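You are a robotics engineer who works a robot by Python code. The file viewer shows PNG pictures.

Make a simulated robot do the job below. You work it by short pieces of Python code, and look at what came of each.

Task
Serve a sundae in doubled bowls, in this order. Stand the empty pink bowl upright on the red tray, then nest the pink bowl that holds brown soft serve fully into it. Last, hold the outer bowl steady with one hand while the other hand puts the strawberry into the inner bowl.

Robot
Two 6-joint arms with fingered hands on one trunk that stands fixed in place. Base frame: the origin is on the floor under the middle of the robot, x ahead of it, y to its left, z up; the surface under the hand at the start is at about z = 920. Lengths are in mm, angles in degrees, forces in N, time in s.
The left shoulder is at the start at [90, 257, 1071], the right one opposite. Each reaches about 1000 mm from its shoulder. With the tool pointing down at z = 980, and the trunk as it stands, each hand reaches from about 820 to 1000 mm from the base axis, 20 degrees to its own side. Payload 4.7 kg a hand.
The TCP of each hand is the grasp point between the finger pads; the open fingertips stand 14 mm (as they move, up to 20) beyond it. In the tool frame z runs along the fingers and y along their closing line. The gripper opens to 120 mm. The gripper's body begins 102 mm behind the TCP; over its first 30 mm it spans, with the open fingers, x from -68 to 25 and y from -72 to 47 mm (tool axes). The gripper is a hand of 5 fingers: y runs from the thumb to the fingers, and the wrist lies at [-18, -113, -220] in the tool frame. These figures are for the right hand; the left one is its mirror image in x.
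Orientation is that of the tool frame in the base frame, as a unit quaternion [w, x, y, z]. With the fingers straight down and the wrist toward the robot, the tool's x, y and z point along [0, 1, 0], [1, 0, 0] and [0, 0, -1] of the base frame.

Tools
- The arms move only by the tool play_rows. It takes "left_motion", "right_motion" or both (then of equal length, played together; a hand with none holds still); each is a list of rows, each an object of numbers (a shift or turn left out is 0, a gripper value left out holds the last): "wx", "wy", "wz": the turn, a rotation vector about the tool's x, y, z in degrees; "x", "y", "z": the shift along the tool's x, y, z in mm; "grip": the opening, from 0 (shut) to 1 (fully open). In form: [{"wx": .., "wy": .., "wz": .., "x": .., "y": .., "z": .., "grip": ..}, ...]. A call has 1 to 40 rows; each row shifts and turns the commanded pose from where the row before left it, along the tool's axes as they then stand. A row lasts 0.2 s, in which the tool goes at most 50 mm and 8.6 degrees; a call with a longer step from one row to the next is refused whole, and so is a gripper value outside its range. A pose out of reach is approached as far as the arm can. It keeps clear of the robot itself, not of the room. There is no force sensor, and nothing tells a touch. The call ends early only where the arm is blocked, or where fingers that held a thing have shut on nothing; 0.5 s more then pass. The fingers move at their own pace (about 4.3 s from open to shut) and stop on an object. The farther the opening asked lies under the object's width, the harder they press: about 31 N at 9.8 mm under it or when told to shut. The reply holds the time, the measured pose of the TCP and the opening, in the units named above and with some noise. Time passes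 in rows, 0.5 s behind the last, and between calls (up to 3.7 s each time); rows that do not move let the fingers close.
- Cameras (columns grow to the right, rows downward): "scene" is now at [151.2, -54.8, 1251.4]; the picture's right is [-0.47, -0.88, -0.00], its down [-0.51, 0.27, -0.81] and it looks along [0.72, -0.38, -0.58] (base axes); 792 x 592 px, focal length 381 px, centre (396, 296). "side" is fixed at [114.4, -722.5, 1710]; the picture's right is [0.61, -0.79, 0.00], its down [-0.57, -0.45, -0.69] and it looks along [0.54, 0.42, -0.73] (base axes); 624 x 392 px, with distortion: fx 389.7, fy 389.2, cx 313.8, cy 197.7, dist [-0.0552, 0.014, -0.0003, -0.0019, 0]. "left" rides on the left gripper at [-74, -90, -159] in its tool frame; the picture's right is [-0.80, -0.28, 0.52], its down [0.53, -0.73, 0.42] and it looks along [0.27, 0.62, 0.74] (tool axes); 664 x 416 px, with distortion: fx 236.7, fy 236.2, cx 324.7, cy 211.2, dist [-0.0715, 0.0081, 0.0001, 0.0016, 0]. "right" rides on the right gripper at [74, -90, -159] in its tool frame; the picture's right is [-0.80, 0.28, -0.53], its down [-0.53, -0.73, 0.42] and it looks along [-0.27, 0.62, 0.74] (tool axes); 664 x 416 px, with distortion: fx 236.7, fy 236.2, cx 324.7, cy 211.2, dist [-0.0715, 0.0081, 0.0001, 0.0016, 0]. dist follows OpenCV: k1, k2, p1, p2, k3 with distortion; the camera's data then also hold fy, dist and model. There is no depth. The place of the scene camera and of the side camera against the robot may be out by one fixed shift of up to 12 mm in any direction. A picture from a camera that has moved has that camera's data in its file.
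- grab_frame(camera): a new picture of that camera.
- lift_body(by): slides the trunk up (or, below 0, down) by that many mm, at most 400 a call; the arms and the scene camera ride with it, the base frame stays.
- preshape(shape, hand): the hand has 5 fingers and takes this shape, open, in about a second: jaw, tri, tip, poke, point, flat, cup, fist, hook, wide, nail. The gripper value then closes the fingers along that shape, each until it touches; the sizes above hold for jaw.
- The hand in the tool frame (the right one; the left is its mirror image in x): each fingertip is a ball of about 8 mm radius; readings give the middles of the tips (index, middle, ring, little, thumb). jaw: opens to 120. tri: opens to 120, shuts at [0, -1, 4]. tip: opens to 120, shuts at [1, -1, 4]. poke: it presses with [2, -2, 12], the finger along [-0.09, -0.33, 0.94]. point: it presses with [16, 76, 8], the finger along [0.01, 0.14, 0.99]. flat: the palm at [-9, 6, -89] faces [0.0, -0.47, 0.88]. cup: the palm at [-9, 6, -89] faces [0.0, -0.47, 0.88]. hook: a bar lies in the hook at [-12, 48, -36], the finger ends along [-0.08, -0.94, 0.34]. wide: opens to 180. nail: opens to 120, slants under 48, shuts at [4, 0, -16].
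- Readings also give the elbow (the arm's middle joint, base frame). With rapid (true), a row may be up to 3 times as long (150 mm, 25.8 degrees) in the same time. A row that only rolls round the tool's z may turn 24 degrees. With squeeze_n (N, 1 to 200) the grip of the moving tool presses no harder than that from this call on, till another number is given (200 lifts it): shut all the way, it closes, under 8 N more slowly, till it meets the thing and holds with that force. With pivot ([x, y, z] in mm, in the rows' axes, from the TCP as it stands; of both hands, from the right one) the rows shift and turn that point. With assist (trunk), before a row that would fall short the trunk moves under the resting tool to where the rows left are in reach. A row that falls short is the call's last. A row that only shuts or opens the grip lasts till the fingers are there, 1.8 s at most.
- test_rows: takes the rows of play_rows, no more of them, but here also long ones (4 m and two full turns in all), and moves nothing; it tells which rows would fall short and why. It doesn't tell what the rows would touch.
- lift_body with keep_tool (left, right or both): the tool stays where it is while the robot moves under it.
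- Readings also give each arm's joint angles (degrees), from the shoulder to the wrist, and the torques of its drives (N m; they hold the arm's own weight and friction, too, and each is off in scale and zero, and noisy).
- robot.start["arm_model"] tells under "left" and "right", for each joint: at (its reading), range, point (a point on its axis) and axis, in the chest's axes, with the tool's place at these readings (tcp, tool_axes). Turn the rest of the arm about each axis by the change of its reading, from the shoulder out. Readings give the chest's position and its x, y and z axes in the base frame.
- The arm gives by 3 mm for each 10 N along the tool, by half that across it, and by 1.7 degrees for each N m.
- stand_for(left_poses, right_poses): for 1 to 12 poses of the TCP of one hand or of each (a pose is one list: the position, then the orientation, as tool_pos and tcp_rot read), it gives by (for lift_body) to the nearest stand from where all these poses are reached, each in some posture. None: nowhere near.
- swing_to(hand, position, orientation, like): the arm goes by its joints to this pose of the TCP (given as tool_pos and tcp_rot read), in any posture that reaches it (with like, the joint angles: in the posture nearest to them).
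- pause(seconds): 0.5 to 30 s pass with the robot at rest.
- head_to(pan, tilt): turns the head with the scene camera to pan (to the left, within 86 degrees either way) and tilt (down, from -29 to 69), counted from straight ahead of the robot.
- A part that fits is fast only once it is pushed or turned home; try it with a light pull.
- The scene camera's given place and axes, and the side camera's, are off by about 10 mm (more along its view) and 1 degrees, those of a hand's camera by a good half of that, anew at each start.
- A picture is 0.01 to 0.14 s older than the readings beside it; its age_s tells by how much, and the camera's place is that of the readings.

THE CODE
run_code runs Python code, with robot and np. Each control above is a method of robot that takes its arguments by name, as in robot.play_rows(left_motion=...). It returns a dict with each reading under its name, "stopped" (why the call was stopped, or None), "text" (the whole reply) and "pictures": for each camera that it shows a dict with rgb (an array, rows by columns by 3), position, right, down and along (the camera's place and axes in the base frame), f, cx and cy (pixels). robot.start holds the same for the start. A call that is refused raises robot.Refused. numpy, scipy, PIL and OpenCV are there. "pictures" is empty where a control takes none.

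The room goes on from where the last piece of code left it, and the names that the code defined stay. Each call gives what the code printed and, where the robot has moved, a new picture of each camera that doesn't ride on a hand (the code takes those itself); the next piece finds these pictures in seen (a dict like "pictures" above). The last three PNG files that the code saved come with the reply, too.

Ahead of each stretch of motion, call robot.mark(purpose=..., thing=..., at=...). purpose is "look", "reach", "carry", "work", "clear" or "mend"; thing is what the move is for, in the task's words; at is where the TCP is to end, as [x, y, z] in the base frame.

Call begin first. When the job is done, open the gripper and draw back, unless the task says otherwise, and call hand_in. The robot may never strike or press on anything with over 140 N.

Request:
begin()

```text
The code runs in /workdir/runs/start0.
clock: 0.0
left_tool_pos: [705.1, -80.2, 1277.0]
left_tcp_rot: [-0.001, 0.707, 0.707, 0.0]
left_width: 119.5
left_shape: jaw
left_fingertips: [[-6.4, 68.2, 3.4], [13.0, 67.5, 4.9], [33.4, 68.9, -0.5], [52.0, 66.7, -22.1], [0.1, -68.9, 3.5]]
left_joint angles: [117.2, 2.6, 0.0, 40.6, 11.6, -115.9, 30.3]
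left_joint torques: [24.78, 15.77, 0.72, 5.17, -0.35, 1.12, -0.01]
left_elbow: [443.6, 89.9, 1249.6]
right_tool_pos: [310.4, -408.2, 1200.7]
right_tcp_rot: [0.0, 0.708, 0.707, 0.0]
right_width: 119.6
right_shape: jaw
right_fingertips: [[6.6, 67.7, 4.5], [-13.7, 68.5, 5.1], [-32.3, 68.9, 0.0], [-50.6, 66.7, -22.3], [0.1, -69.3, 3.3]]
right_joint angles: [61.9, 119.0, 0.0, 124.6, 124.1, -94.9, 47.0]
right_joint torques: [3.5, 9.2, -0.15, -6.87, -1.0, 0.95, 0.0]
right_elbow: [26.3, -641.7, 1239.0]
trunk travel left (down, up): [-517.0, 423.0]
chest position: [3.1, -2.4, 1040.9]
chest axes: [[1.0, 0.0002, -0.0032], [-0.0002, 1.0, 0.0025], [0.0032, -0.0025, 1.0]]
head pan, tilt: [-28.0, 35.2]
at 0 s; pictures: scene, side
```

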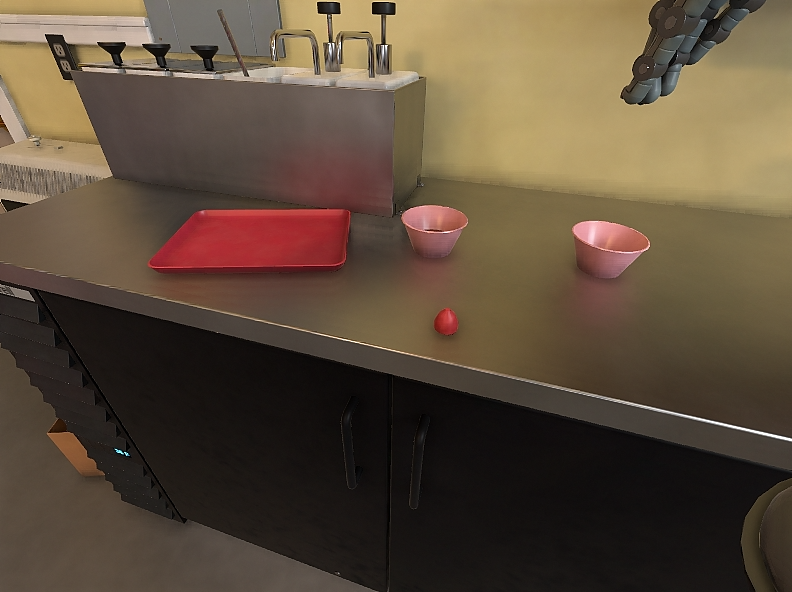

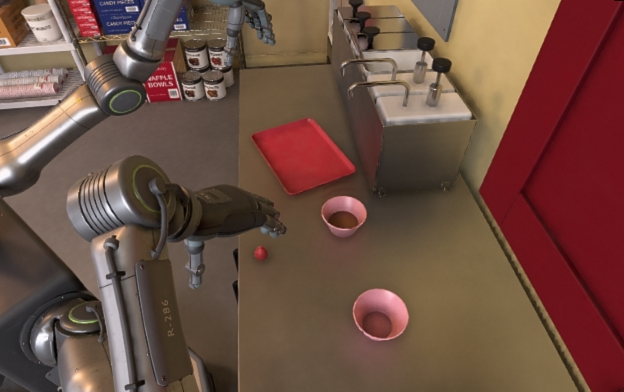

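```python
import numpy as np, cv2, json
from PIL import Image
s=robot.start
print(s.keys())
for k,v in s.items():
    if k not in('pictures','text'): print(k,v)
for c,p in s['pictures'].items():
    print(c,{k:v for k,v in p.items() if k!='rgb'})
P0=s['pictures']
def crop(p,box,sc,name):
    im=Image.fromarray(p['rgb']).crop(box); im=im.resize((im.width*sc,im.height*sc),Image.BICUBIC); im.save(name)
crop(P0['scene'],(380,180,680,360),4,'a.png')
crop(P0['side'],(230,170,440,360),5,'b.png')
crop(P0['scene'],(130,180,430,300),4,'c.png')
```

```text
dict_keys(['stopped', 'text', 'clock', 'left_tool_pos', 'left_tcp_rot', 'left_width', 'left_shape', 'left_fingertips', 'left_joint angles', 'left_joint torques', 'left_elbow', 'right_tool_pos', 'right_tcp_rot', 'right_width', 'right_shape', 'right_fingertips', 'right_joint angles', 'right_joint torques', 'right_elbow', 'trunk travel left (down, up)', 'chest position', 'chest axes', 'head pan, tilt', 'pictures', 'arm_model'])
stopped None
clock 0.0
left_tool_pos [705.1, -80.2, 1277.0]
left_tcp_rot [-0.001, 0.707, 0.707, 0.0]
left_width 119.5
left_shape jaw
left_fingertips [[-6.4, 68.2, 3.4], [13.0, 67.5, 4.9], [33.4, 68.9, -0.5], [52.0, 66.7, -22.1], [0.1, -68.9, 3.5]]
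left_joint angles [117.2, 2.6, 0.0, 40.6, 11.6, -115.9, 30.3]
left_joint torques [24.78, 15.77, 0.72, 5.17, -0.35, 1.12, -0.01]
left_elbow [443.6, 89.9, 1249.6]
right_tool_pos [310.4, -408.2, 1200.7]
right_tcp_rot [0.0, 0.708, 0.707, 0.0]
right_width 119.6
right_shape jaw
right_fingertips [[6.6, 67.7, 4.5], [-13.7, 68.5, 5.1], [-32.3, 68.9, 0.0], [-50.6, 66.7, -22.3], [0.1, -69.3, 3.3]]
right_joint angles [61.9, 119.0, 0.0, 124.6, 124.1, -94.9, 47.0]
right_joint torques [3.5, 9.2, -0.15, -6.87, -1.0, 0.95, 0.0]
right_elbow [26.3, -641.7, 1239.0]
trunk travel left (down, up) [-517.0, 423.0]
chest position [3.1, -2.4, 1040.9]
chest axes [[1.0, 0.0002, -0.0032], [-0.0002, 1.0, 0.0025], [0.0032, -0.0025, 1.0]]
head pan, tilt [-28.0, 35.2]
arm_model {'left': {'at': [117.18, 2.58, 0.0, 40.61, 11.64, -115.9, 30.32], 'range': [[-66.0, 170.0], [-23.0, 147.0], [0.0, 0.0], [2.0, 144.0], [-164.0, 164.0], [-115.0, 115.0], [-172.0, 172.0]], 'point': [[66.7, 193.9, 0.1], [86.5, 259.9, 31.0], [196.6, 212.5, 76.0], [438.6, 93.2, 208.5], [504.9, 44.8, 280.6], [583.3, -55.2, 462.3], [616.6, -55.4, 418.5]], 'axis': [[0.0009, -0.9561, -0.2931], [-0.4595, -0.2607, 0.8491], [0.0, 0.0, 0.0], [-0.2231, -0.8914, -0.3945], [-0.3535, 0.4511, -0.8195], [-0.4018, -0.8643, -0.3025], [-0.6055, 0.0029, 0.7959]], 'slides': [False, False, False, False, False, False, False], 'tcp': [697.8, -73.9, 242.5], 'tool_axes': [[0.0, 1.0, -0.0037], [1.0, 0.0, 0.0046], [0.0046, -0.0037, -1.0]]}, 'right': {'at': [61.91, 119.0, 0.0, 124.56, 124.14, -94.87, 46.96], 'range': [[-66.0, 170.0], [-23.0, 147.0], [0.0, 0.0], [2.0, 144.0], [-164.0, 164.0], [-115.0, 115.0], [-172.0, 172.0]], 'point': [[66.7, -188.6, 1.0], [86.3, -260.7, 12.6], [63.0, -376.7, 61.6], [23.9, -638.8, 203.4], [78.6, -581.9, 279.0], [186.9, -420.0, 384.8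], [220.3, -420.2, 341.1]], 'axis': [[-0.001, -0.9546, 0.298], [-0.4682, -0.2629, -0.8436], [0.0, 0.0, 0.0], [-0.8647, 0.3328, 0.3762], [0.4887, 0.7302, 0.4774], [0.5812, -0.6806, 0.4461], [0.6068, -0.0028, -0.7949]], 'slides': [False, False, False, False, False, False, False], 'tcp': [301.7, -403.0, 165.2], 'tool_axes': [[-0.0004, 1.0, -0.0038], [1.0, 0.0004, 0.0062], [0.0063, -0.0038, -1.0]]}}
scene {'position': array([ 151.2,  -54.8, 1251.4]), 'right': array([-4.690e-01, -8.832e-01, -8.000e-04]), 'down': array([-0.5122,  0.2727, -0.8144]), 'along': array([ 0.7195, -0.3816, -0.5803]), 'f': 380.7, 'cx': 396.0, 'cy': 296.0, 'age_s': 0.118}
right {'position': array([ 218.9, -335.6, 1359.8]), 'right': array([ 0.2802, -0.8043,  0.5241]), 'down': array([-0.7317, -0.5323, -0.4257]), 'along': array([ 0.6214, -0.2642, -0.7377]), 'f': 236.7, 'cx': 324.7, 'cy': 211.2, 'fy': 236.2, 'dist': array([-0.0715,  0.0081,  0.0001,  0.0016,  0.    ]), 'model': 'radial', 'age_s': 0.128}
left {'position': array([ 615.4, -154.7, 1434.3]), 'right': array([-0.2791, -0.8028, -0.5269]), 'down': array([-0.7333,  0.5325, -0.4228]), 'along': array([ 0.62  ,  0.2683, -0.7373]), 'f': 236.7, 'cx': 324.7, 'cy': 211.2, 'fy': 236.2, 'dist': array([-0.0715,  0.0081,  0.0001,  0.0016,  0.    ]), 'model': 'radial', 'age_s': 0.128}
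side {'position': array([ 114.4, -722.5, 1710. ]), 'right': array([ 0.6132, -0.7899,  0.    ]), 'down': array([-0.5741, -0.4457, -0.6868]), 'along': array([ 0.5425,  0.4212, -0.7268]), 'f': 389.7, 'cx': 313.8, 'cy': 197.7, 'fy': 389.2, 'dist': array([-0.0552,  0.014 , -0.0003, -0.0019,  0.    ]), 'model': 'radial', 'age_s': 0.114}
at 0 s; pictures: a.png, b.png, c.png
```

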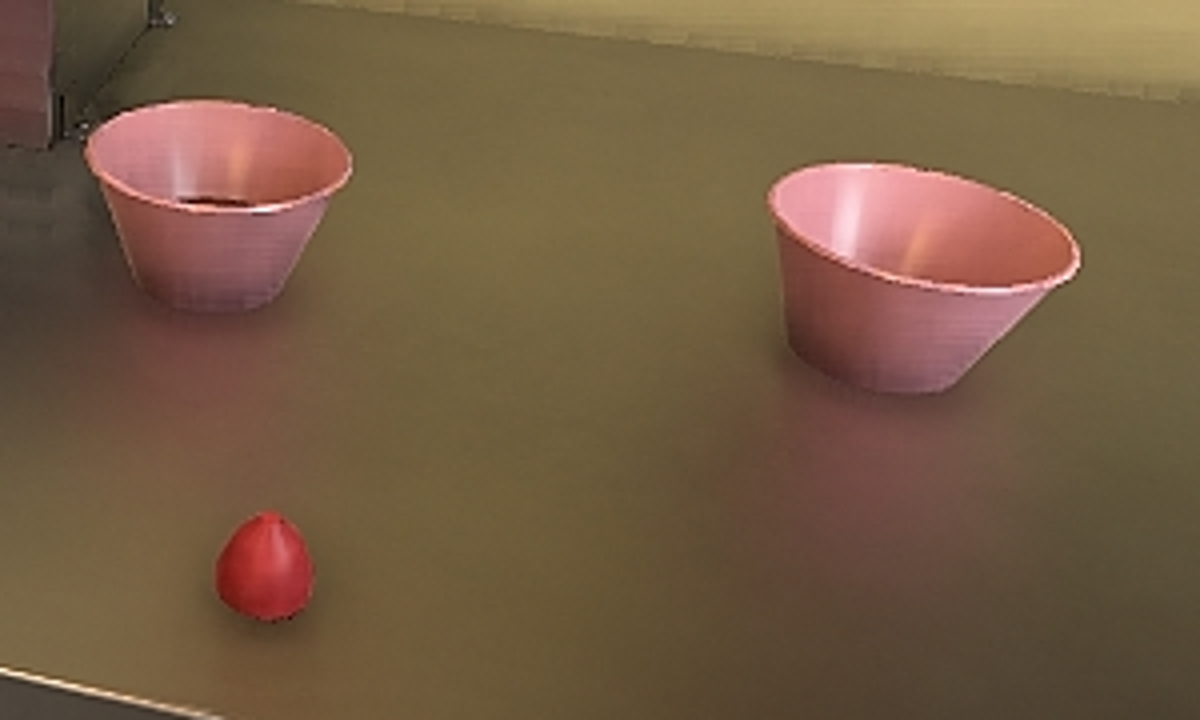

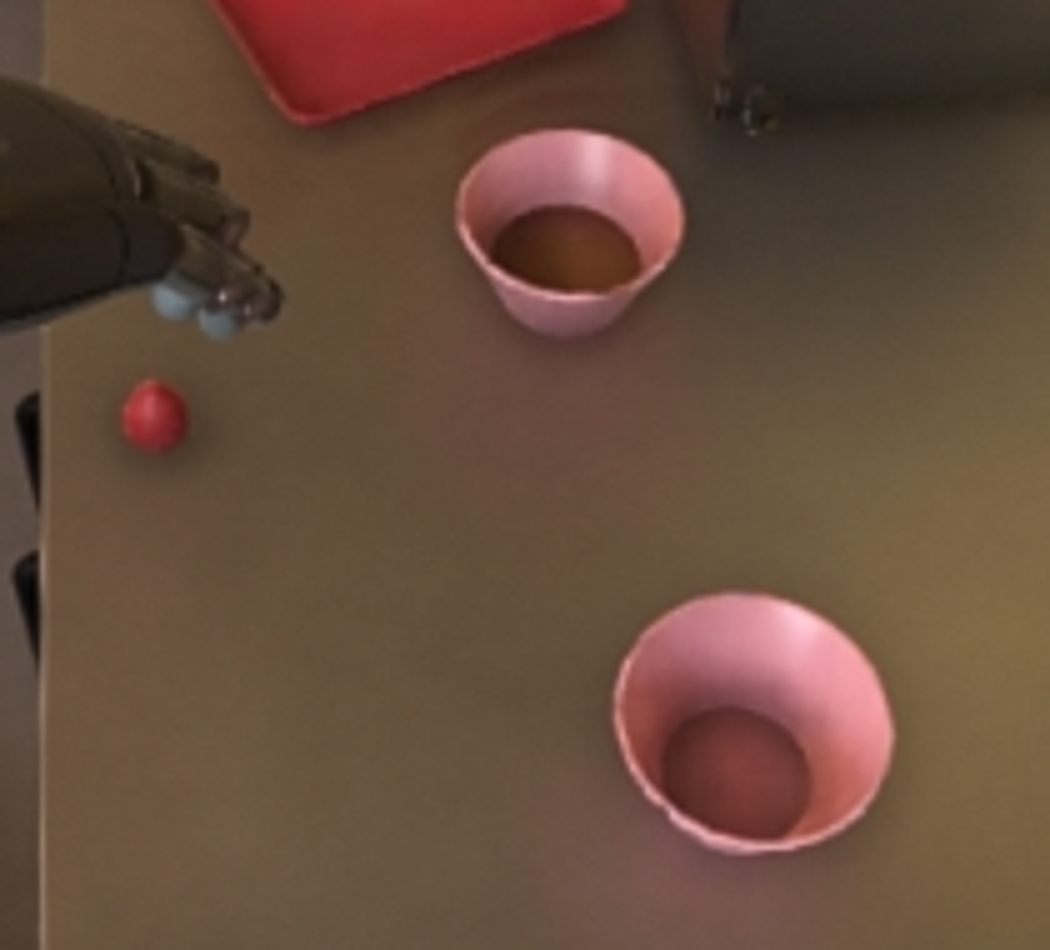

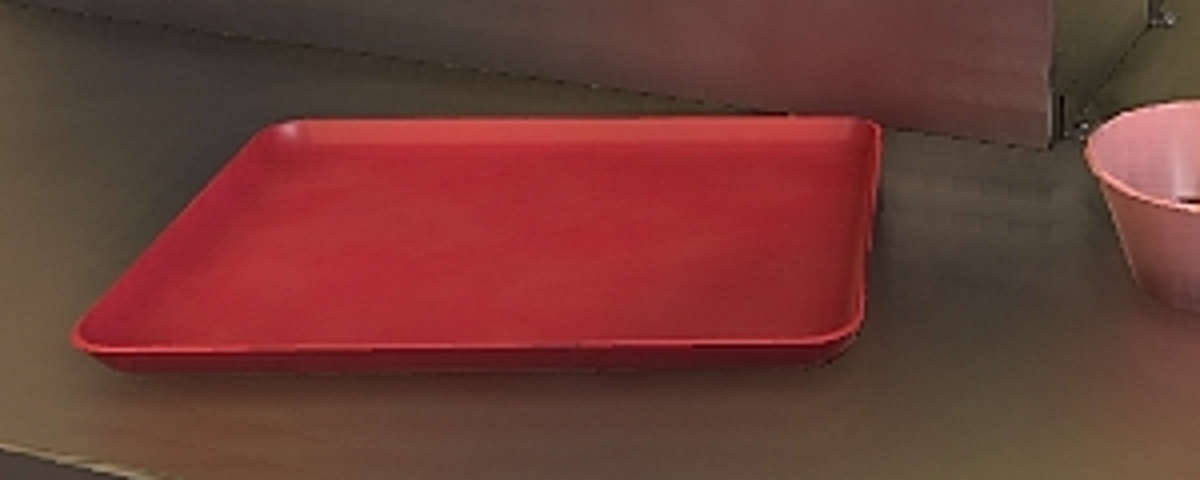

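```python
for c in('left','right'):
    im=Image.fromarray(P0[c]['rgb']); im.resize((im.width*2,im.height*2),Image.BICUBIC).save(c+'.png')
im=Image.fromarray(P0['side']['rgb']); im.resize((im.width*2,im.height*2),Image.BICUBIC).save('side.png')
```

```text
at 0 s; pictures: left.png, right.png, side.png
```

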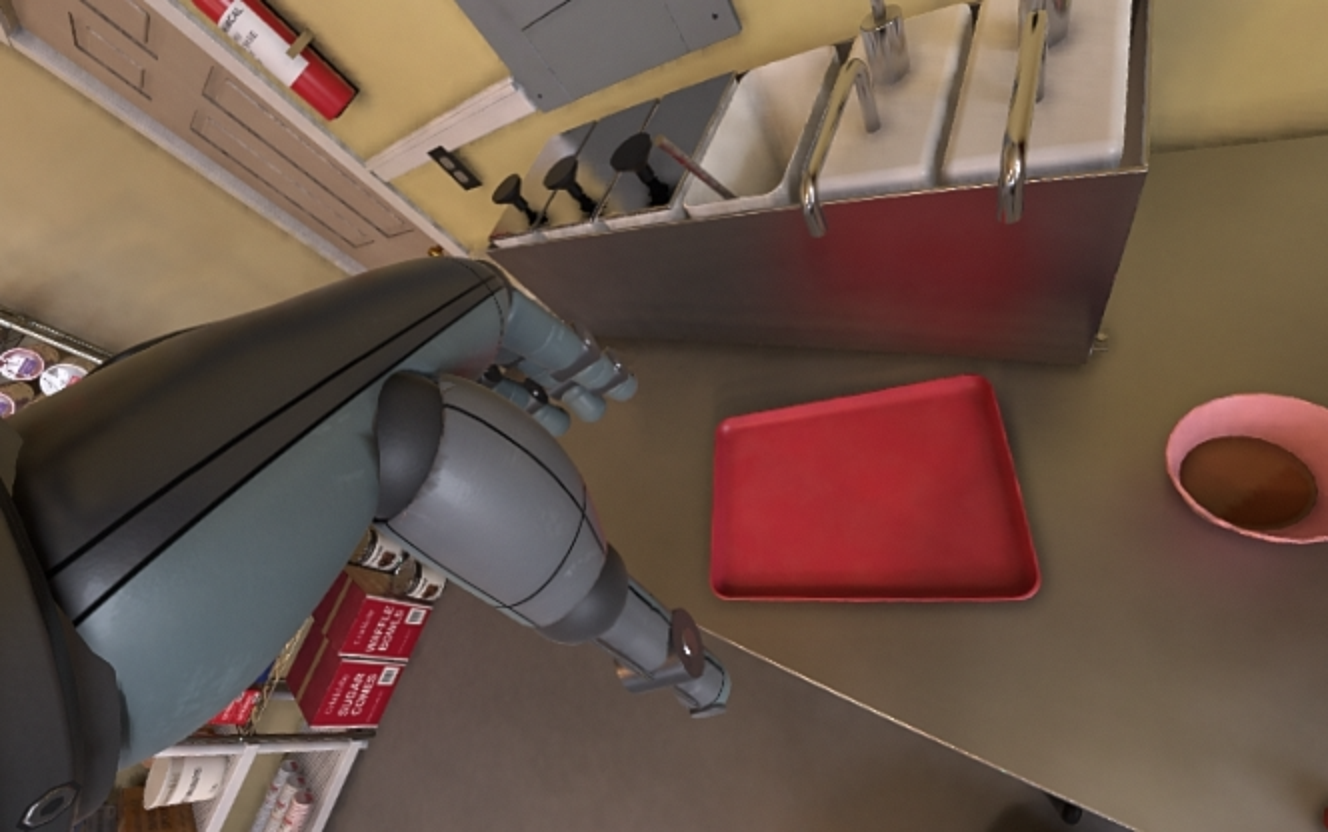

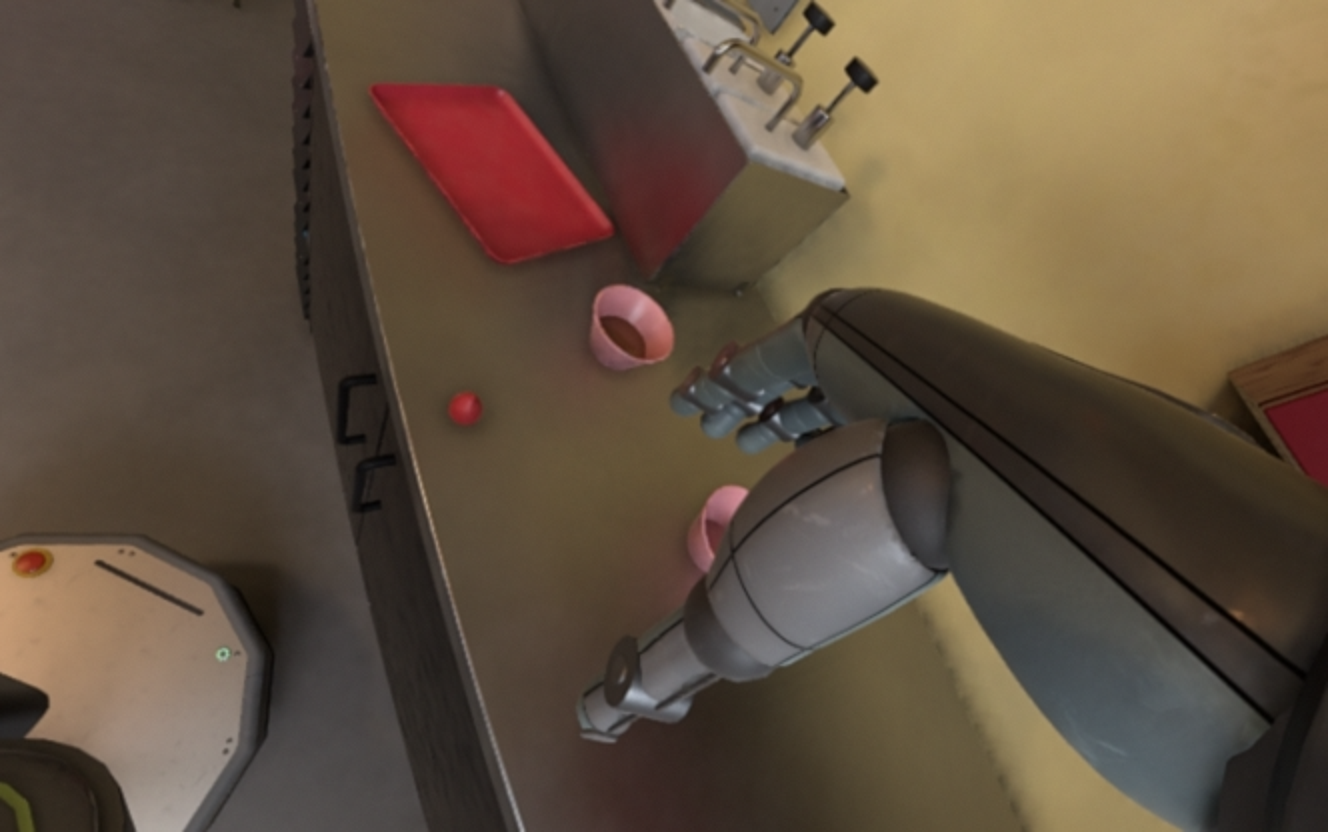

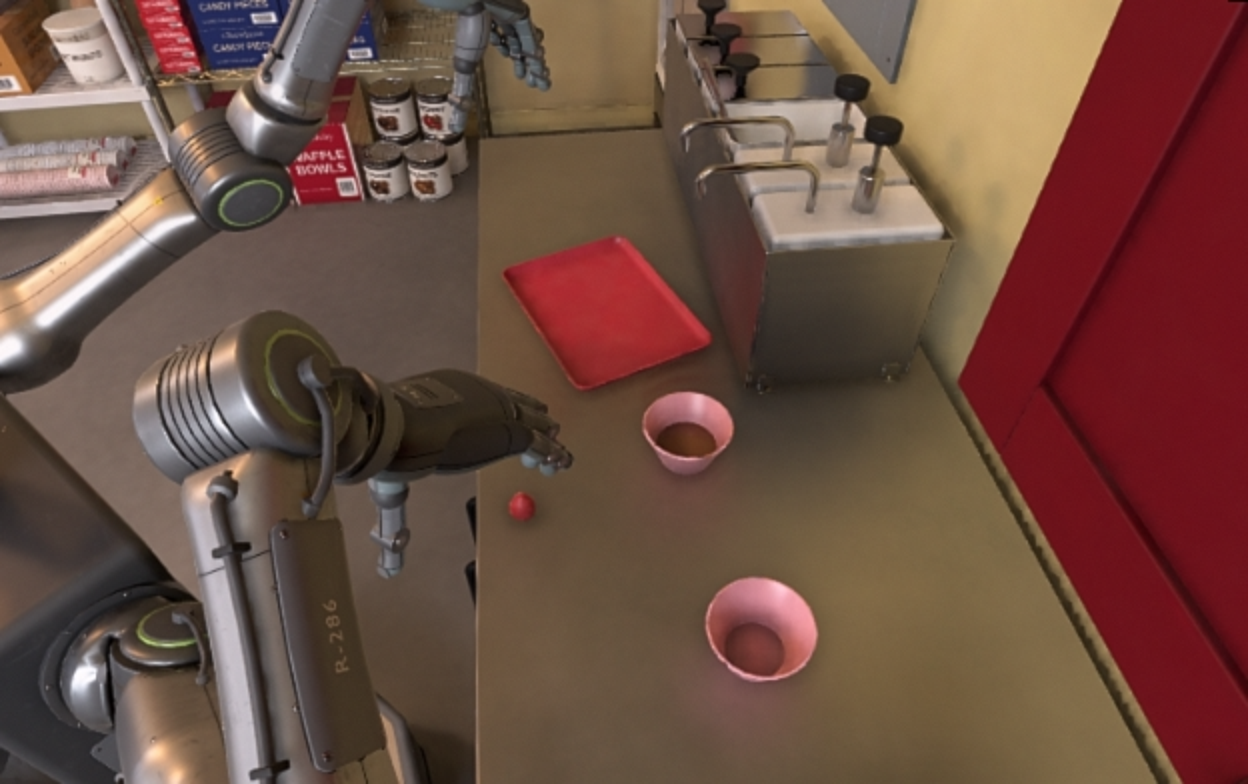

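```python
from scipy.optimize import least_squares
from scipy.spatial.transform import Rotation as Rot
np.set_printoptions(precision=1,suppress=True)
def KD(p):
    K=np.array([[p['f'],0,p['cx']],[0,p.get('fy',p['f']),p['cy']],[0,0,1.]])
    D=np.array(p.get('dist',np.zeros(5)),float)
    return K,D
def Rc(p): return np.array([p['right'],p['down'],p['along']],float)
def ray(p,uv):
    K,D=KD(p)
    n=cv2.undistortPointsIter(np.array(uv,float).reshape(-1,1,2),K,D,None,None,(3,100,1e-9)).reshape(2)
    d=Rc(p).T@np.array([n[0],n[1],1.]); return np.array(p['position'],float),d/np.linalg.norm(d)
def proj(p,X):
    K,D=KD(p); X=np.array(X,float).reshape(-1,3)
    Xc=(X-np.array(p['position']))@Rc(p).T
    uv,_=cv2.projectPoints(Xc,np.zeros(3),np.zeros(3),K,D); return uv.reshape(-1,2)
def onz(p,uv,z):
    o,d=ray(p,uv); return o+d*(z-o[2])/d[2]
def tri(obs):
    A=np.zeros((3,3));b=np.zeros(3);rs=[]
    for p,uv in obs:
        o,d=ray(p,uv);M=np.eye(3)-np.outer(d,d);A+=M;b+=M@o;rs.append((o,M))
    X=np.linalg.solve(A,b); return X,[round(float(np.linalg.norm(M@(X-o))),1) for o,M in rs]
S,Sd,L,R=P0['scene'],P0['side'],P0['left'],P0['right']
print('berry',tri([(S,(446.3,322.5)),(Sd,(261,253.3)),(R,(232.5,204.5))]))
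print('berry',tri([(S,(446.3,322.5)),(Sd,(261,253.3))]))
print('full rim',tri([(S,(435,219)),(Sd,(344,212.6)),(R,(316.5,162))]))
print('empty rim',tri([(S,(611,237)),(Sd,(381,314.6))]))
for n,o in dict(FL=[(S,(149,265)),(Sd,(251.5,136.5)),(L,(357,298)),(R,(185,43.5))],
 FR=[(S,(345,264)),(Sd,(291,194.5)),(L,(519,298)),(R,(252,132))],
 BR=[(S,(350,210)),(Sd,(355.5,171)),(L,(493,188)),(R,(307,117))],
 BL=[(S,(198,210)),(Sd,(311,118.5)),(L,(358,210)),(R,(251,44))],
 disp_top=[(S,(394,92)),(Sd,(384,126)),(L,(573,85)),(R,(374.5,80.5))],
 disp_bot=[(S,(392.5,217)),(Sd,(374,191)),(L,(543,181.5)),(R,(325,139))],
 spout1=[(S,(339,65)),(Sd,(349,98)),(L,(505,109)),(R,(353,35))],
 spout2=[(S,(274,60)),(Sd,(343,75)),(L,(409,117))]).items():
    print(n,tri(o))
for c,p,uv in(('S',S,[(0,262),(400,349),(790,438)]),('Sd',Sd,[(239,80),(238.5,250),(238,390)]),('L',L,[(353,314),(565,414)]),('R',R,[(158,10),(200,200),(260,412)])):
    print(c,[onz(p,u,920) for u in uv])
```

```text
berry (array([ 462.5, -296. ,  937.2]), [4.3, 8.2, 8.7])
berry (array([ 462.6, -290.7,  938.3]), [4.4, 4.4])
full rim (array([ 655.3, -399.4,  983.9]), [3.2, 7.8, 8.0])
empty rim (array([ 478.2, -608.5,  980.9]), [6.6, 6.6])
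FL (array([772.9,  32.8, 947.7]), [11.9, 4.7, 8.1, 8.5])
FR (array([ 650.5, -232.9,  945.4]), [6.0, 8.6, 2.2, 10.2])
BR (array([ 834.7, -319.4,  948.7]), [6.5, 7.3, 4.1, 9.3])
BL (array([967.3, -54.2, 947.8]), [12.2, 4.4, 8.7, 7.3])
disp_top (array([ 801.4, -399.7, 1159.5]), [3.8, 8.1, 2.4, 8.1])
disp_bot (array([ 805. , -397.9,  936.5]), [9.9, 8.7, 4.6, 8.5])
spout1 (array([ 794.4, -303.2, 1202.2]), [5.7, 7.1, 3.1, 9.2])
spout2 (array([ 872.1, -224.1, 1204.8]), [6.7, 4.7, 7.5])
S [array([970.7, 280.5, 920. ]), array([ 458.5, -223.4,  920. ]), array([ 167.3, -501.9,  920. ])]
Sd [array([1028. ,  359.2,  920. ]), array([ 448.5, -226.8,  920. ]), array([ 213.2, -462. ,  920. ])]
L [array([752.1,  56.9, 920. ]), array([ 494.5, -193.9,  920. ])]
R [array([861. , 171.2, 920. ]), array([ 441.4, -249.7,  920. ]), array([ 177.1, -511.5,  920. ])]
at 0 s; pictures: none, as the robot has not moved
```

```python
from scipy import ndimage as ndi
def redness(p):
    lab=cv2.cvtColor(p['rgb'].astype(np.float32)/255,cv2.COLOR_RGB2Lab); return lab
def outline(p,seed,thr,up=4):
    lab=redness(p); a=cv2.resize(lab[...,1],None,fx=up,fy=up,interpolation=cv2.INTER_LINEAR)
    m=ndi.binary_fill_holes(a>thr); l,n=ndi.label(m); k=l[int(seed[1]*up),int(seed[0]*up)]
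    c=max(cv2.findContours((l==k).astype(np.uint8),cv2.RETR_EXTERNAL,cv2.CHAIN_APPROX_NONE)[0],key=len).reshape(-1,2)
    return (c+0.5)/up   # corner-origin pixel coordinates
ims=[]
for p in (S,Sd,L,R):
    a=redness(p)[...,1]; im=np.clip(a*5,0,255).astype(np.uint8); ims.append(cv2.copyMakeBorder(im,0,592-im.shape[0],0,792-im.shape[1],cv2.BORDER_CONSTANT))
Image.fromarray(np.vstack([np.hstack(ims[:2])[:420],np.hstack(ims[2:])[:420]])).save('a.png')
crop(S,(590,0,792,130),6,'b.png')
crop(Sd,(170,0,310,300),4,'c.png')
def TR(r,h):
    q=r[h+'_tcp_rot']; return np.array(r[h+'_tool_pos'],float),Rot.from_quat([q[1],q[2],q[3],q[0]]).as_matrix()
def tips(r,h):
    t,M=TR(r,h); return np.array(r[h+'_fingertips'])@M.T+t
for h in('left','right'):
    for c in P0: print(h,c,proj(P0[c],tips(s,h)).tolist().__repr__()[:0],proj(P0[c],tips(s,h)).ravel())
```

```text
left scene  [171.4   1.9 153.2   3.1 131.1  -3.3 103.  -29.5 170.1  -5. ]
left right  [ 270.7  -93.3  260.2 -100.8  251.2 -114.4  244.6 -143.6  218.9 -111.2]
left left  [310.6 199.6 296.6 211.1 277.9 218.4 249.5 221.2 353.7 351.7]
left side  [273.4  49.4 267.3  47.9 261.5  43.3 254.5  33.2 230.4  70.7]
right scene  [628.4 103.3 642.3 102.1 657.3  94.1 682.8  64.3 841.1 133.7]
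right right  [336.7 199.6 352.2 210.1 369.1 217.3 397.6 219.5 293.7 348.9]
right left  [-268037.9  -98103.9 -175627.6  -56843.8  -75810.4  -21523.2  -10929.3
   -2509.2   -1171.4    -619. ]
right side  [259.  232.6 268.3 238.5 276.7 242.  283.5 240.1 198.5 291.4]
at 0 s; pictures: a.png, b.png, c.png
```

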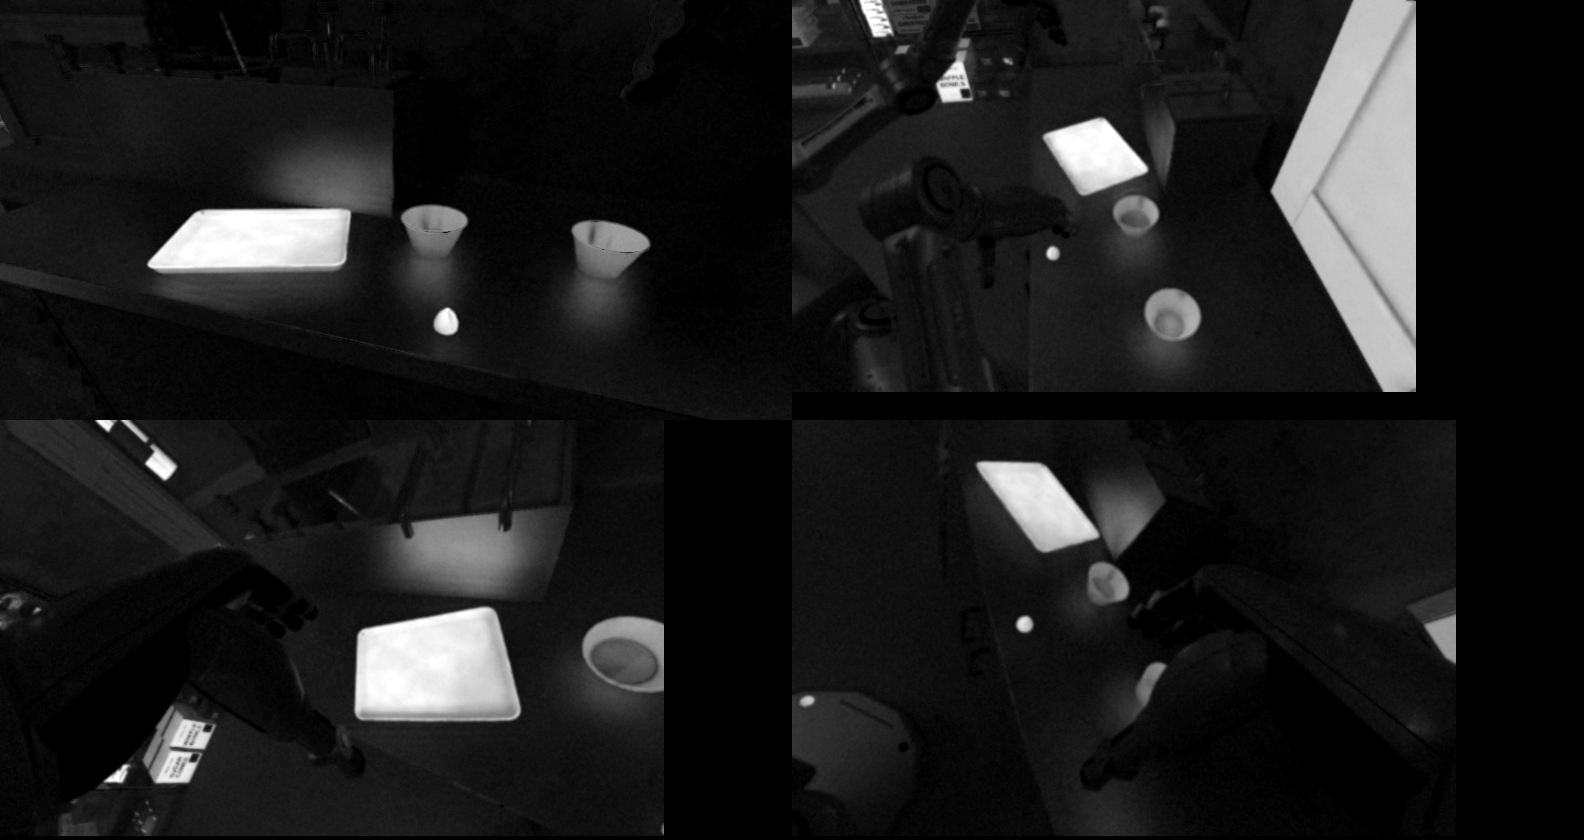

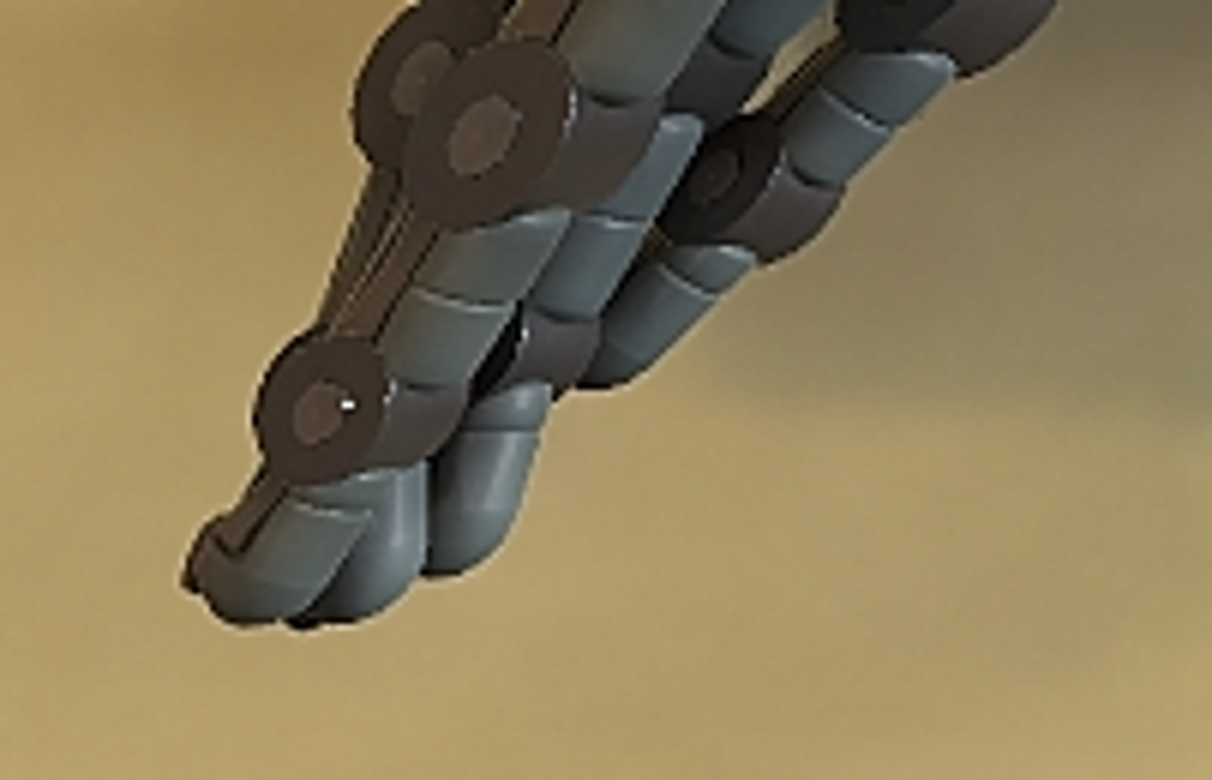

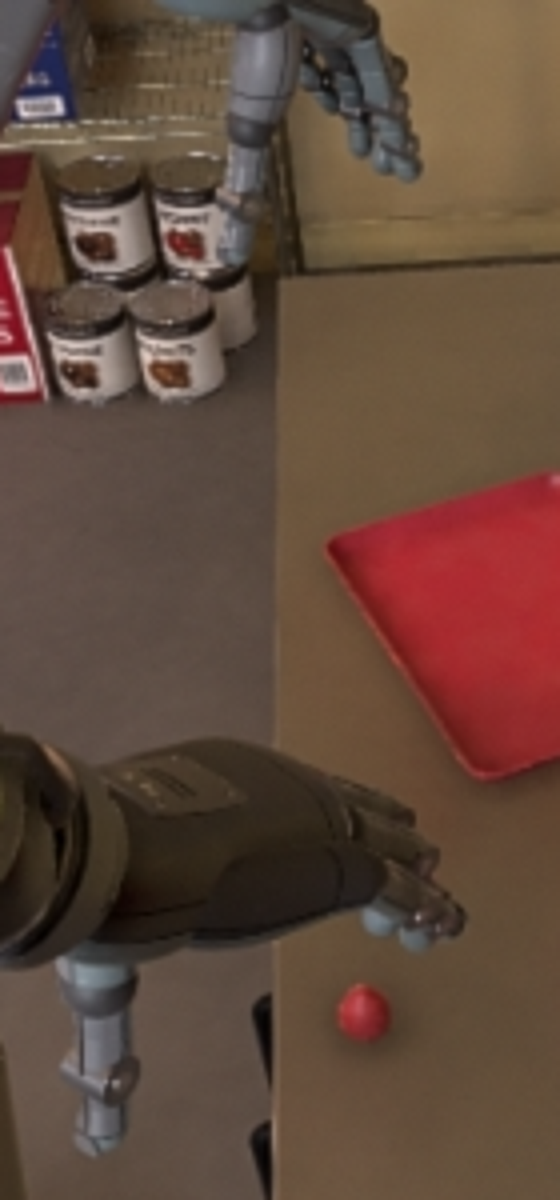

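```python
from scipy.spatial import ConvexHull
CAMS=['scene','side','left','right']
def corr(p,c6):
    q=dict(p); M=Rc(p); U,_,V=np.linalg.svd(M); M=U@V
    q['position']=np.array(p['position'])+M.T@c6[:3]
    M2=Rot.from_rotvec(np.radians(c6[3:])).as_matrix()@M
    q['right'],q['down'],q['along']=M2; return q
def und(p,uv):
    K,D=KD(p); return cv2.undistortPointsIter(np.array(uv,float).reshape(-1,1,2),K,D,None,None,(3,100,1e-9)).reshape(-1,2)*p['f']
def pn(p,X):
    Xc=(np.array(X).reshape(-1,3)-p['position'])@Rc(p).T; return Xc[:,:2]/Xc[:,2:]*p['f']
def hull_d(p,X,n):
    E=ConvexHull(pn(p,X)).equations; return (n@E[:,:2].T+E[:,2]).max(1)
TH=np.linspace(0,2*np.pi,72,endpoint=False)
def circ(x,y,z,r): return np.c_[x+r*np.cos(TH),y+r*np.sin(TH),np.full(len(TH),z)]
def bowl(x,y,z,rt,rb,h): return np.vstack([circ(x,y,z+h,rt),circ(x,y,z,rb)])
def rrect(x,y,z,a,l,w,r):
    t=TH+1e-3; P=np.c_[np.sign(np.cos(t))*(l/2-r)+r*np.cos(t),np.sign(np.sin(t))*(w/2-r)+r*np.sin(t)]
    c,s_=np.cos(np.radians(a)),np.sin(np.radians(a)); P=P@np.array([[c,s_],[-s_,c]])
    return np.c_[P+[x,y],np.full(len(t),z)]
def tray(x,y,z,a,l,w,r,h,ins): return np.vstack([rrect(x,y,z+h,a,l,w,r),rrect(x,y,z,a,l-2*ins,w-2*ins,max(r-ins,2))])
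def berry(x,y,z,r,h):
    prof=[(0,.35),(.08,.7),(.2,.93),(.35,1),(.5,.94),(.7,.72),(.88,.42),(1,.1)]
    return np.vstack([circ(x,y,z+a*h,b*r)[::2] for a,b in prof])
def edges(p,X,w=4,n=50,excl=None,mind=4):
    a=ndi.gaussian_filter(redness(p)[...,1],0.6); uv=proj(p,X); H=ConvexHull(pn(p,X)).vertices
    Xs=X[H]; XX=np.vstack([np.linspace(Xs[i],Xs[(i+1)%len(Xs)],12,endpoint=False) for i in range(len(Xs))]); uv=proj(p,XX); uv=np.vstack([uv,uv[:1]])
    d=np.r_[0,np.cumsum(np.linalg.norm(np.diff(uv,axis=0),axis=1))]; out=[]; c=uv.mean(0)
    f=lambda t:np.array([np.interp(t%d[-1],d,uv[:,0]),np.interp(t%d[-1],d,uv[:,1])])
    for t in np.linspace(0,d[-1],n,endpoint=False):
        q=f(t); tg=f(t+1)-f(t-1); nn=np.array([tg[1],-tg[0]]); nn/=np.linalg.norm(nn); nn*=np.sign(nn@(q-c))
        if not(w+2<q[0]<a.shape[1]-w-2 and w+2<q[1]<a.shape[0]-w-2): continue
        if excl is not None and excl(q): continue
        ts=np.arange(-w,w+.01,.1); pts=q+ts[:,None]*nn
        v=ndi.map_coordinates(a,[pts[:,1]-.5,pts[:,0]-.5],order=3,prefilter=False); g=-np.gradient(v,.1); i=g.argmax()
        if 2<i<len(ts)-3 and v[max(i-20,0)]-v[min(i+20,len(v)-1)]>mind: out.append(pts[i])
    return np.array(out).reshape(-1,2)
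PAR=dict(scene=np.zeros(6),side=np.zeros(6),left=np.zeros(6),right=np.zeros(6),z=np.array([922.]),
 E=np.array([478,-608.]),F=np.array([655,-399.]),Es=np.array([56,33,60.]),Fs=np.array([56,33,60.]),
 T=np.array([806,-143,65,295,210,15,18,8.]),B=np.array([462,-294,16,38.]))
PRI={k:(np.zeros(6),np.array([8,8,12,.8,.8,.8])) for k in('scene','side')}
PRI.update({k:(np.zeros(6),np.array([3.5,3.5,5,.5,.5,.5])) for k in('left','right')}); PRI['z']=(np.array([920.]),np.array([5.]))
MOD=dict(E=lambda Q:bowl(*Q['E'],Q['z'][0],*Q['Es']),F=lambda Q:bowl(*Q['F'],Q['z'][0],*Q['Fs']),
 T=lambda Q:tray(*Q['T'][:2],Q['z'][0],*Q['T'][2:]),B=lambda Q:berry(*Q['B'][:2],Q['z'][0],*Q['B'][2:]))
SIL=[];PTS=[]
def sub(c,n): return c[np.linspace(0,len(c)-1,n).astype(int)]
for cam,ob,seed,thr in[('scene','E',(611,245),19),('scene','F',(435,230),19),('scene','T',(270,240),30),('scene','B',(446,322),26),
 ('side','E',(381,312),18),('side','F',(344,212),18),('side','T',(300,155),28),('side','B',(261,253),25),
 ('left','F',(630,212),17),('left','T',(430,250),28),('right','F',(316,152),18),('right','T',(245,85),28),('right','B',(232,204),25)]:
    c=sub(outline(P0[cam],seed,thr),20 if ob=='B' else 50); c=c[c[:,0]<P0[cam]['rgb'].shape[1]-3]
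    SIL.append([cam,P0[cam],ob,c,und(P0[cam],c)])
tl,tr=tips(s,'left'),tips(s,'right')
for cam,X,uv,sg in[('scene',tr[0],(633.7,95),2),('scene',tr[2],(665.8,87.5),2),('scene',tr[3],(693,56.7),2),
 ('side',tl[0],(271.2,41.2),1),('side',tl[4],(228,63),1),('side',tr[4],(194.5,283.3),1),('side',tr[1],(265.2,229.2),1),('side',tr[2],(273.5,233.7),1),
 ('right',tr[0],(342.5,201),1.5),('right',tr[1],(358,211),1.5),('right',tr[2],(376.5,218.5),1.5),('right',tr[4],(301,354),3),
 ('left',tl[0],(311,192.5),1.5),('left',tl[1],(294,203),1.5),('left',tl[2],(276.5,210),1.5),('left',tl[4],(353,343),3)]:
    PTS.append((cam,P0[cam],X,und(P0[cam],uv)[0],sg))
def solve(keys=None,verbose=True):
    keys=keys or list(PAR); sz=np.cumsum([0]+[len(PAR[k]) for k in keys])
    def un(x):
        Q=dict(PAR); Q.update({k:x[sz[i]:sz[i+1]] for i,k in enumerate(keys)}); return Q
    def res(x):
        Q=un(x); r=[]
        for cam,p,ob,c,n in SIL:
            e=hull_d(corr(p,Q[cam]),MOD[ob](Q),n); r.append(np.sign(e)*np.sqrt(np.log1p(e**2))/1.5)
        for cam,p,X,n,sg in PTS: r.append((pn(corr(p,Q[cam]),X)[0]-n)/sg)
        for k,(m,sg) in PRI.items(): r.append((Q[k]-m)/sg)
        return np.concatenate(r)
    o=least_squares(res,np.concatenate([PAR[k] for k in keys]),x_scale='jac',max_nfev=60)
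    PAR.update(un(o.x)); sd=np.sqrt(np.diag(np.linalg.pinv(o.jac.T@o.jac)))
    if verbose:
        for i,k in enumerate(keys): print(k,PAR[k],'+-',sd[sz[i]:sz[i+1]])
        print([(cam,ob,len(n),round(float(np.sqrt(np.mean(hull_d(corr(p,PAR[cam]),MOD[ob](PAR),n)**2))),2)) for cam,p,ob,c,n in SIL])
        print([(cam,(pn(corr(p,PAR[cam]),X)[0]-n).round(1).tolist()) for cam,p,X,n,sg in PTS])
solve(verbose=False)
for e in SIL:
    e[3]=edges(corr(e[1],PAR[e[0]]),MOD[e[2]](PAR),w=3,n=20 if e[2]=='B' else 50); e[4]=und(e[1],e[3])
solve()
```

```text
code5:71: RuntimeWarning: invalid value encountered in sqrt
  PAR.update(un(o.x)); sd=np.sqrt(np.diag(np.linalg.pinv(o.jac.T@o.jac)))
scene [ 3.6  0.9 17.1  0.2 -0.6  1. ] +- [2.9 2.2 2.  0.2 0.3 0.2]
side [ 5.3 11.1  6.7  0.3  0.1 -0.1] +- [3.2 3.  3.5 0.2 0.3 0.2]
left [ 0.7  5.2  1.5  0.5 -0.   0.4] +- [1.4 1.4 1.8 0.3 0.3 0.2]
right [-4.2 -2.9  4.2  0.5  0.4  0.3] +- [1.3 1.3 2.  0.2 0.2 0.2]
z [918.] +- [2.4]
E [ 477.1 -613.5] +- [1.6 2. ]
F [ 652.1 -402.8] +- [2.  1.4]
Es [55.4 31.4 60.9] +- [0.5 1.8 2.2]
Fs [55.8 28.7 59.4] +- [0.4 2.  2. ]
T [ 801.9 -145.7   65.2  301.9  221.9   22.7   17.4   30.1] +- [2.7 1.9 0.3 1.9 1.5 2.8 2.2 nan]
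B [ 458.7 -301.    15.3   36.9] +- [1.5 1.4 0.5 2.4]
[('scene', 'E', 33, 0.52), ('scene', 'F', 34, 0.38), ('scene', 'T', 50, 0.23), ('scene', 'B', 20, 0.27), ('side', 'E', 50, 0.32), ('side', 'F', 44, 0.62), ('side', 'T', 50, 0.24), ('side', 'B', 20, 0.18), ('left', 'F', 32, 0.19), ('left', 'T', 50, 0.13), ('right', 'F', 40, 0.19), ('right', 'T', 50, 0.4), ('right', 'B', 20, 0.12)]
[('scene', [1.2, 0.6]), ('scene', [-1.1, -0.3]), ('scene', [-0.9, -0.4]), ('side', [0.1, 0.4]), ('side', [-0.2, -0.3]), ('side', [0.1, -0.4]), ('side', [0.2, 0.9]), ('side', [0.3, -0.2]), ('right', [0.3, -0.5]), ('right', [0.4, 0.2]), ('right', [-1.0, 0.1]), ('right', [-0.8, 0.3]), ('left', [-1.2, -0.4]), ('left', [1.7, 0.8]), ('left', [0.3, 1.0]), ('left', [-1.1, 0.0])]
at 0 s; pictures: none, as the robot has not moved
```

```python
PAR['T'][-1]=10; PRI['T']=(PAR['T'].copy(),np.array([99,99,99,99,99,99,99,2.]))
MOD['F']=lambda Q:bowl(*Q['F'],Q['z'][0],*Q['Es']); del PAR['Fs']; solve()
AM=s['arm_model']; CH0=np.array(s['chest position']); CA=np.array(s['chest axes']).T
IDX=[0,1,3,4,5,6]
def fk(h,q,lift=0,full=False):
    m=AM[h]; Rm=np.eye(3); t=np.zeros(3); pts=[];axs=[]
    for i in range(7):
        a=np.array(m['axis'][i]); p=np.array(m['point'][i]); pts.append(Rm@p+t); axs.append(Rm@a)
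        if i==2: continue
        Ri=cv2.Rodrigues(a/np.linalg.norm(a)*np.radians(q[i]-m['at'][i]))[0]
        t=t+Rm@(p-Ri@p); Rm=Rm@Ri
    ch=CH0+[0,0,lift]; P=CA@(Rm@np.array(m['tcp'])+t)+ch; M=CA@Rm@np.array(m['tool_axes']).T
    if full: return P,M,np.array(pts)@CA.T+ch,np.array(axs)@CA.T
    return P,M
def ik(h,P,M,q0,lift=0):
    q=np.array(q0,float)
    for it in range(60):
        p,m,pts,ax=fk(h,q,lift,True); e=np.r_[P-p,300*Rot.from_matrix(M@m.T).as_rotvec()]
        if np.linalg.norm(e)<.05: break
        J=np.array([np.r_[np.cross(ax[i],p-pts[i]),300*ax[i]] for i in IDX]).T
        d=np.degrees(J.T@np.linalg.solve(J@J.T+25*np.eye(6),e)); d*=min(1,15/abs(d).max()); q[IDX]+=d
    rg=np.array(AM[h]['range']); mg=np.minimum(q-rg[:,0],rg[:,1]-q)[IDX].min()
    return q,np.linalg.norm(e),mg
for h in('left','right'): print(fk(h,s[h+'_joint angles']))
DOWN=np.array([[0,1,0],[1,0,0],[0,0,-1.]]).T
def ori(yaw,pitch=0,roll=0):
    # yaw about base z; pitch>0 swings fingers forward (about tool x); roll about tool y
    return Rot.from_euler('z',yaw,degrees=True).as_matrix()@DOWN@Rot.from_euler('XY',[-pitch,roll],degrees=True).as_matrix()
print(ori(0,20))
qR=s['right_joint angles']
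for lift in(0,100,200,300,400):
    print('lift',lift)
    for n,P in dict(E=[477,-613,978],F=[652,-403,978],T=[780,-150,982],Tup=[780,-150,1070],B=[459,-301,933]).items():
        o=[]
        for yaw in range(-90,91,15):
            q,e,mg=ik('right',np.array(P,float),ori(yaw),[50,30,0,70,30,-80,30],lift)
            o.append('%d:%s'%(yaw,'x' if e>1 else int(mg)))
        print(' ',n,' '.join(o))
```

```text
scene [ 5.5 -0.4 17.3  0.3 -0.5  1. ] +- [2.8 2.6 1.9 0.3 0.2 0.2]
side [ 5.8 10.5  6.   0.4  0.1 -0.1] +- [3.3 2.9 3.4 0.2 0.3 0.2]
left [0.8 5.2 1.7 0.5 0.  0.4] +- [1.4 1.4 1.7 0.3 0.3 0.2]
right [-4.2 -2.7  4.1  0.4  0.4  0.4] +- [1.3 1.3 2.  0.2 0.2 0.2]
z [920.4] +- [2.2]
E [ 477.6 -613.7] +- [1.6 2. ]
F [ 652.2 -402.5] +- [1.8 1.4]
Es [55.7 31.3 57. ] +- [0.3 1.3 1.9]
T [ 802.  -145.4   65.2  301.9  221.6   23.1   15.    11.3] +- [2.6 1.8 0.3 2.1 1.7 2.9 2.3 1.5]
B [ 457.8 -300.9   15.5   34.6] +- [1.4 1.4 0.5 2.5]
[('scene', 'E', 33, 0.58), ('scene', 'F', 34, 0.45), ('scene', 'T', 50, 2.82), ('scene', 'B', 20, 0.48), ('side', 'E', 50, 0.39), ('side', 'F', 44, 0.65), ('side', 'T', 50, 0.21), ('side', 'B', 20, 0.3), ('left', 'F', 32, 0.21), ('left', 'T', 50, 0.16), ('right', 'F', 40, 0.19), ('right', 'T', 50, 0.34), ('right', 'B', 20, 0.19)]
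[('scene', [0.8, 0.5]), ('scene', [-1.2, -0.6]), ('scene', [-0.8, -0.8]), ('side', [0.1, 0.4]), ('side', [-0.2, -0.2]), ('side', [0.1, -0.3]), ('side', [0.2, 0.9]), ('side', [0.2, -0.1]), ('right', [0.4, -0.5]), ('right', [0.4, 0.2]), ('right', [-0.9, 0.1]), ('right', [-0.9, 0.2]), ('left', [-1.2, -0.4]), ('left', [1.7, 0.8]), ('left', [0.3, 1.1]), ('left', [-1.0, 0.2])]
(array([ 701.8,  -76.5, 1281.3]), array([[-0.,  1.,  0.],
       [ 1.,  0., -0.],
       [-0.,  0., -1.]]))
(array([ 305.4, -405.9, 1203.9]), array([[ 0.,  1.,  0.],
       [ 1., -0., -0.],
       [-0.,  0., -1.]]))
[[ 0.   0.9  0.3]
 [ 1.   0.   0. ]
 [ 0.   0.3 -0.9]]
lift 0
  E -90:-29 -75:-13 -60:12 -45:x -30:x -15:x 0:x 15:x 30:x 45:x 60:31 75:12 90:-2
  F -90:-36 -75:-33 -60:-29 -45:-25 -30:-18 -15:-9 0:0 15:6 30:10 45:9 60:6 75:0 90:-7
  T -90:-18 -75:-16 -60:-13 -45:-10 -30:-7 -15:-4 0:-1 15:2 30:5 45:7 60:7 75:5 90:2
  Tup -90:-17 -75:-17 -60:-15 -45:-12 -30:-10 -15:-7 0:-4 15:0 30:2 45:4 60:4 75:3 90:1
  B -90:-36 -75:-39 -60:-45 -45:-55 -30:-56 -15:-39 0:-19 15:-1 30:2 45:7 60:12 75:17 90:10
lift 100
  E -90:-22 -75:-6 -60:14 -45:x -30:x -15:x 0:x 15:x 30:x 45:x 60:37 75:21 90:6
  F -90:-30 -75:-26 -60:-22 -45:-17 -30:-10 -15:-1 0:7 15:14 30:17 45:17 60:12 75:5 90:-2
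  T -90:-14 -75:-11 -60:-7 -45:-3 -30:0 -15:2 0:5 15:8 30:11 45:12 60:11 75:9 90:5
  Tup -90:-18 -75:-15 -60:-12 -45:-9 -30:-6 -15:-3 0:0 15:2 30:6 45:7 60:7 75:5 90:2
  B -90:-31 -75:-30 -60:-33 -45:-38 -30:-41 -15:-33 0:-17 15:-4 30:0 45:4 60:10 75:15 90:10
lift 200
  E -90:-15 -75:-3 -60:12 -45:20 -30:22 -15:x 0:x 15:x 30:42 45:46 60:41 75:25 90:11
  F -90:-21 -75:-17 -60:-12 -45:-6 -30:0 -15:7 0:15 15:21 30:24 45:23 60:18 75:11 90:2
  T -90:-7 -75:-3 -60:0 -45:5 -30:9 -15:12 0:14 15:17 30:19 45:19 60:18 75:15 90:11
  Tup -90:-14 -75:-10 -60:-6 -45:-2 -30:0 -15:3 0:6 15:9 30:11 45:13 60:12 75:10 90:6
  B -90:-20 -75:-15 -60:-14 -45:-16 -30:-17 -15:-14 0:-5 15:-1 30:2 45:7 60:12 75:17 90:9
lift 300
  E -90:-7 -75:3 -60:15 -45:24 -30:26 -15:29 0:34 15:39 30:45 45:52 60:40 75:26 90:13
  F -90:-10 -75:-5 -60:0 -45:6 -30:12 -15:19 0:25 15:30 30:31 45:29 60:24 75:16 90:8
  T -90:2 -75:6 -60:11 -45:16 -30:18 -15:21 0:24 15:27 30:29 45:28 60:26 75:23 90:19
  Tup -90:-6 -75:-2 -60:2 -45:6 -30:10 -15:13 0:16 15:18 30:20 45:20 60:19 75:16 90:12
  B -90:-7 -75:0 -60:4 -45:6 -30:5 -15:4 0:4 15:7 30:10 45:14 60:19 75:18 90:10
lift 400
  E -90:4 -75:13 -60:24 -45:33 -30:34 -15:37 0:41 15:47 30:53 45:51 60:39 75:27 90:16
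  F -90:1 -75:8 -60:14 -45:20 -30:27 -15:32 0:37 15:40 30:40 45:36 60:30 75:23 90:14
  T -90:17 -75:15 -60:15 -45:15 -30:17 -15:19 0:22 15:25 30:28 45:31 60:33 75:34 90:20
  Tup -90:3 -75:7 -60:12 -45:16 -30:18 -15:20 0:24 15:27 30:30 45:30 60:27 75:24 90:20
  B -90:5 -75:10 -60:11 -45:14 -30:17 -15:16 0:17 15:18 30:21 45:25 60:29 75:22 90:13
at 0 s; pictures: none, as the robot has not moved
```

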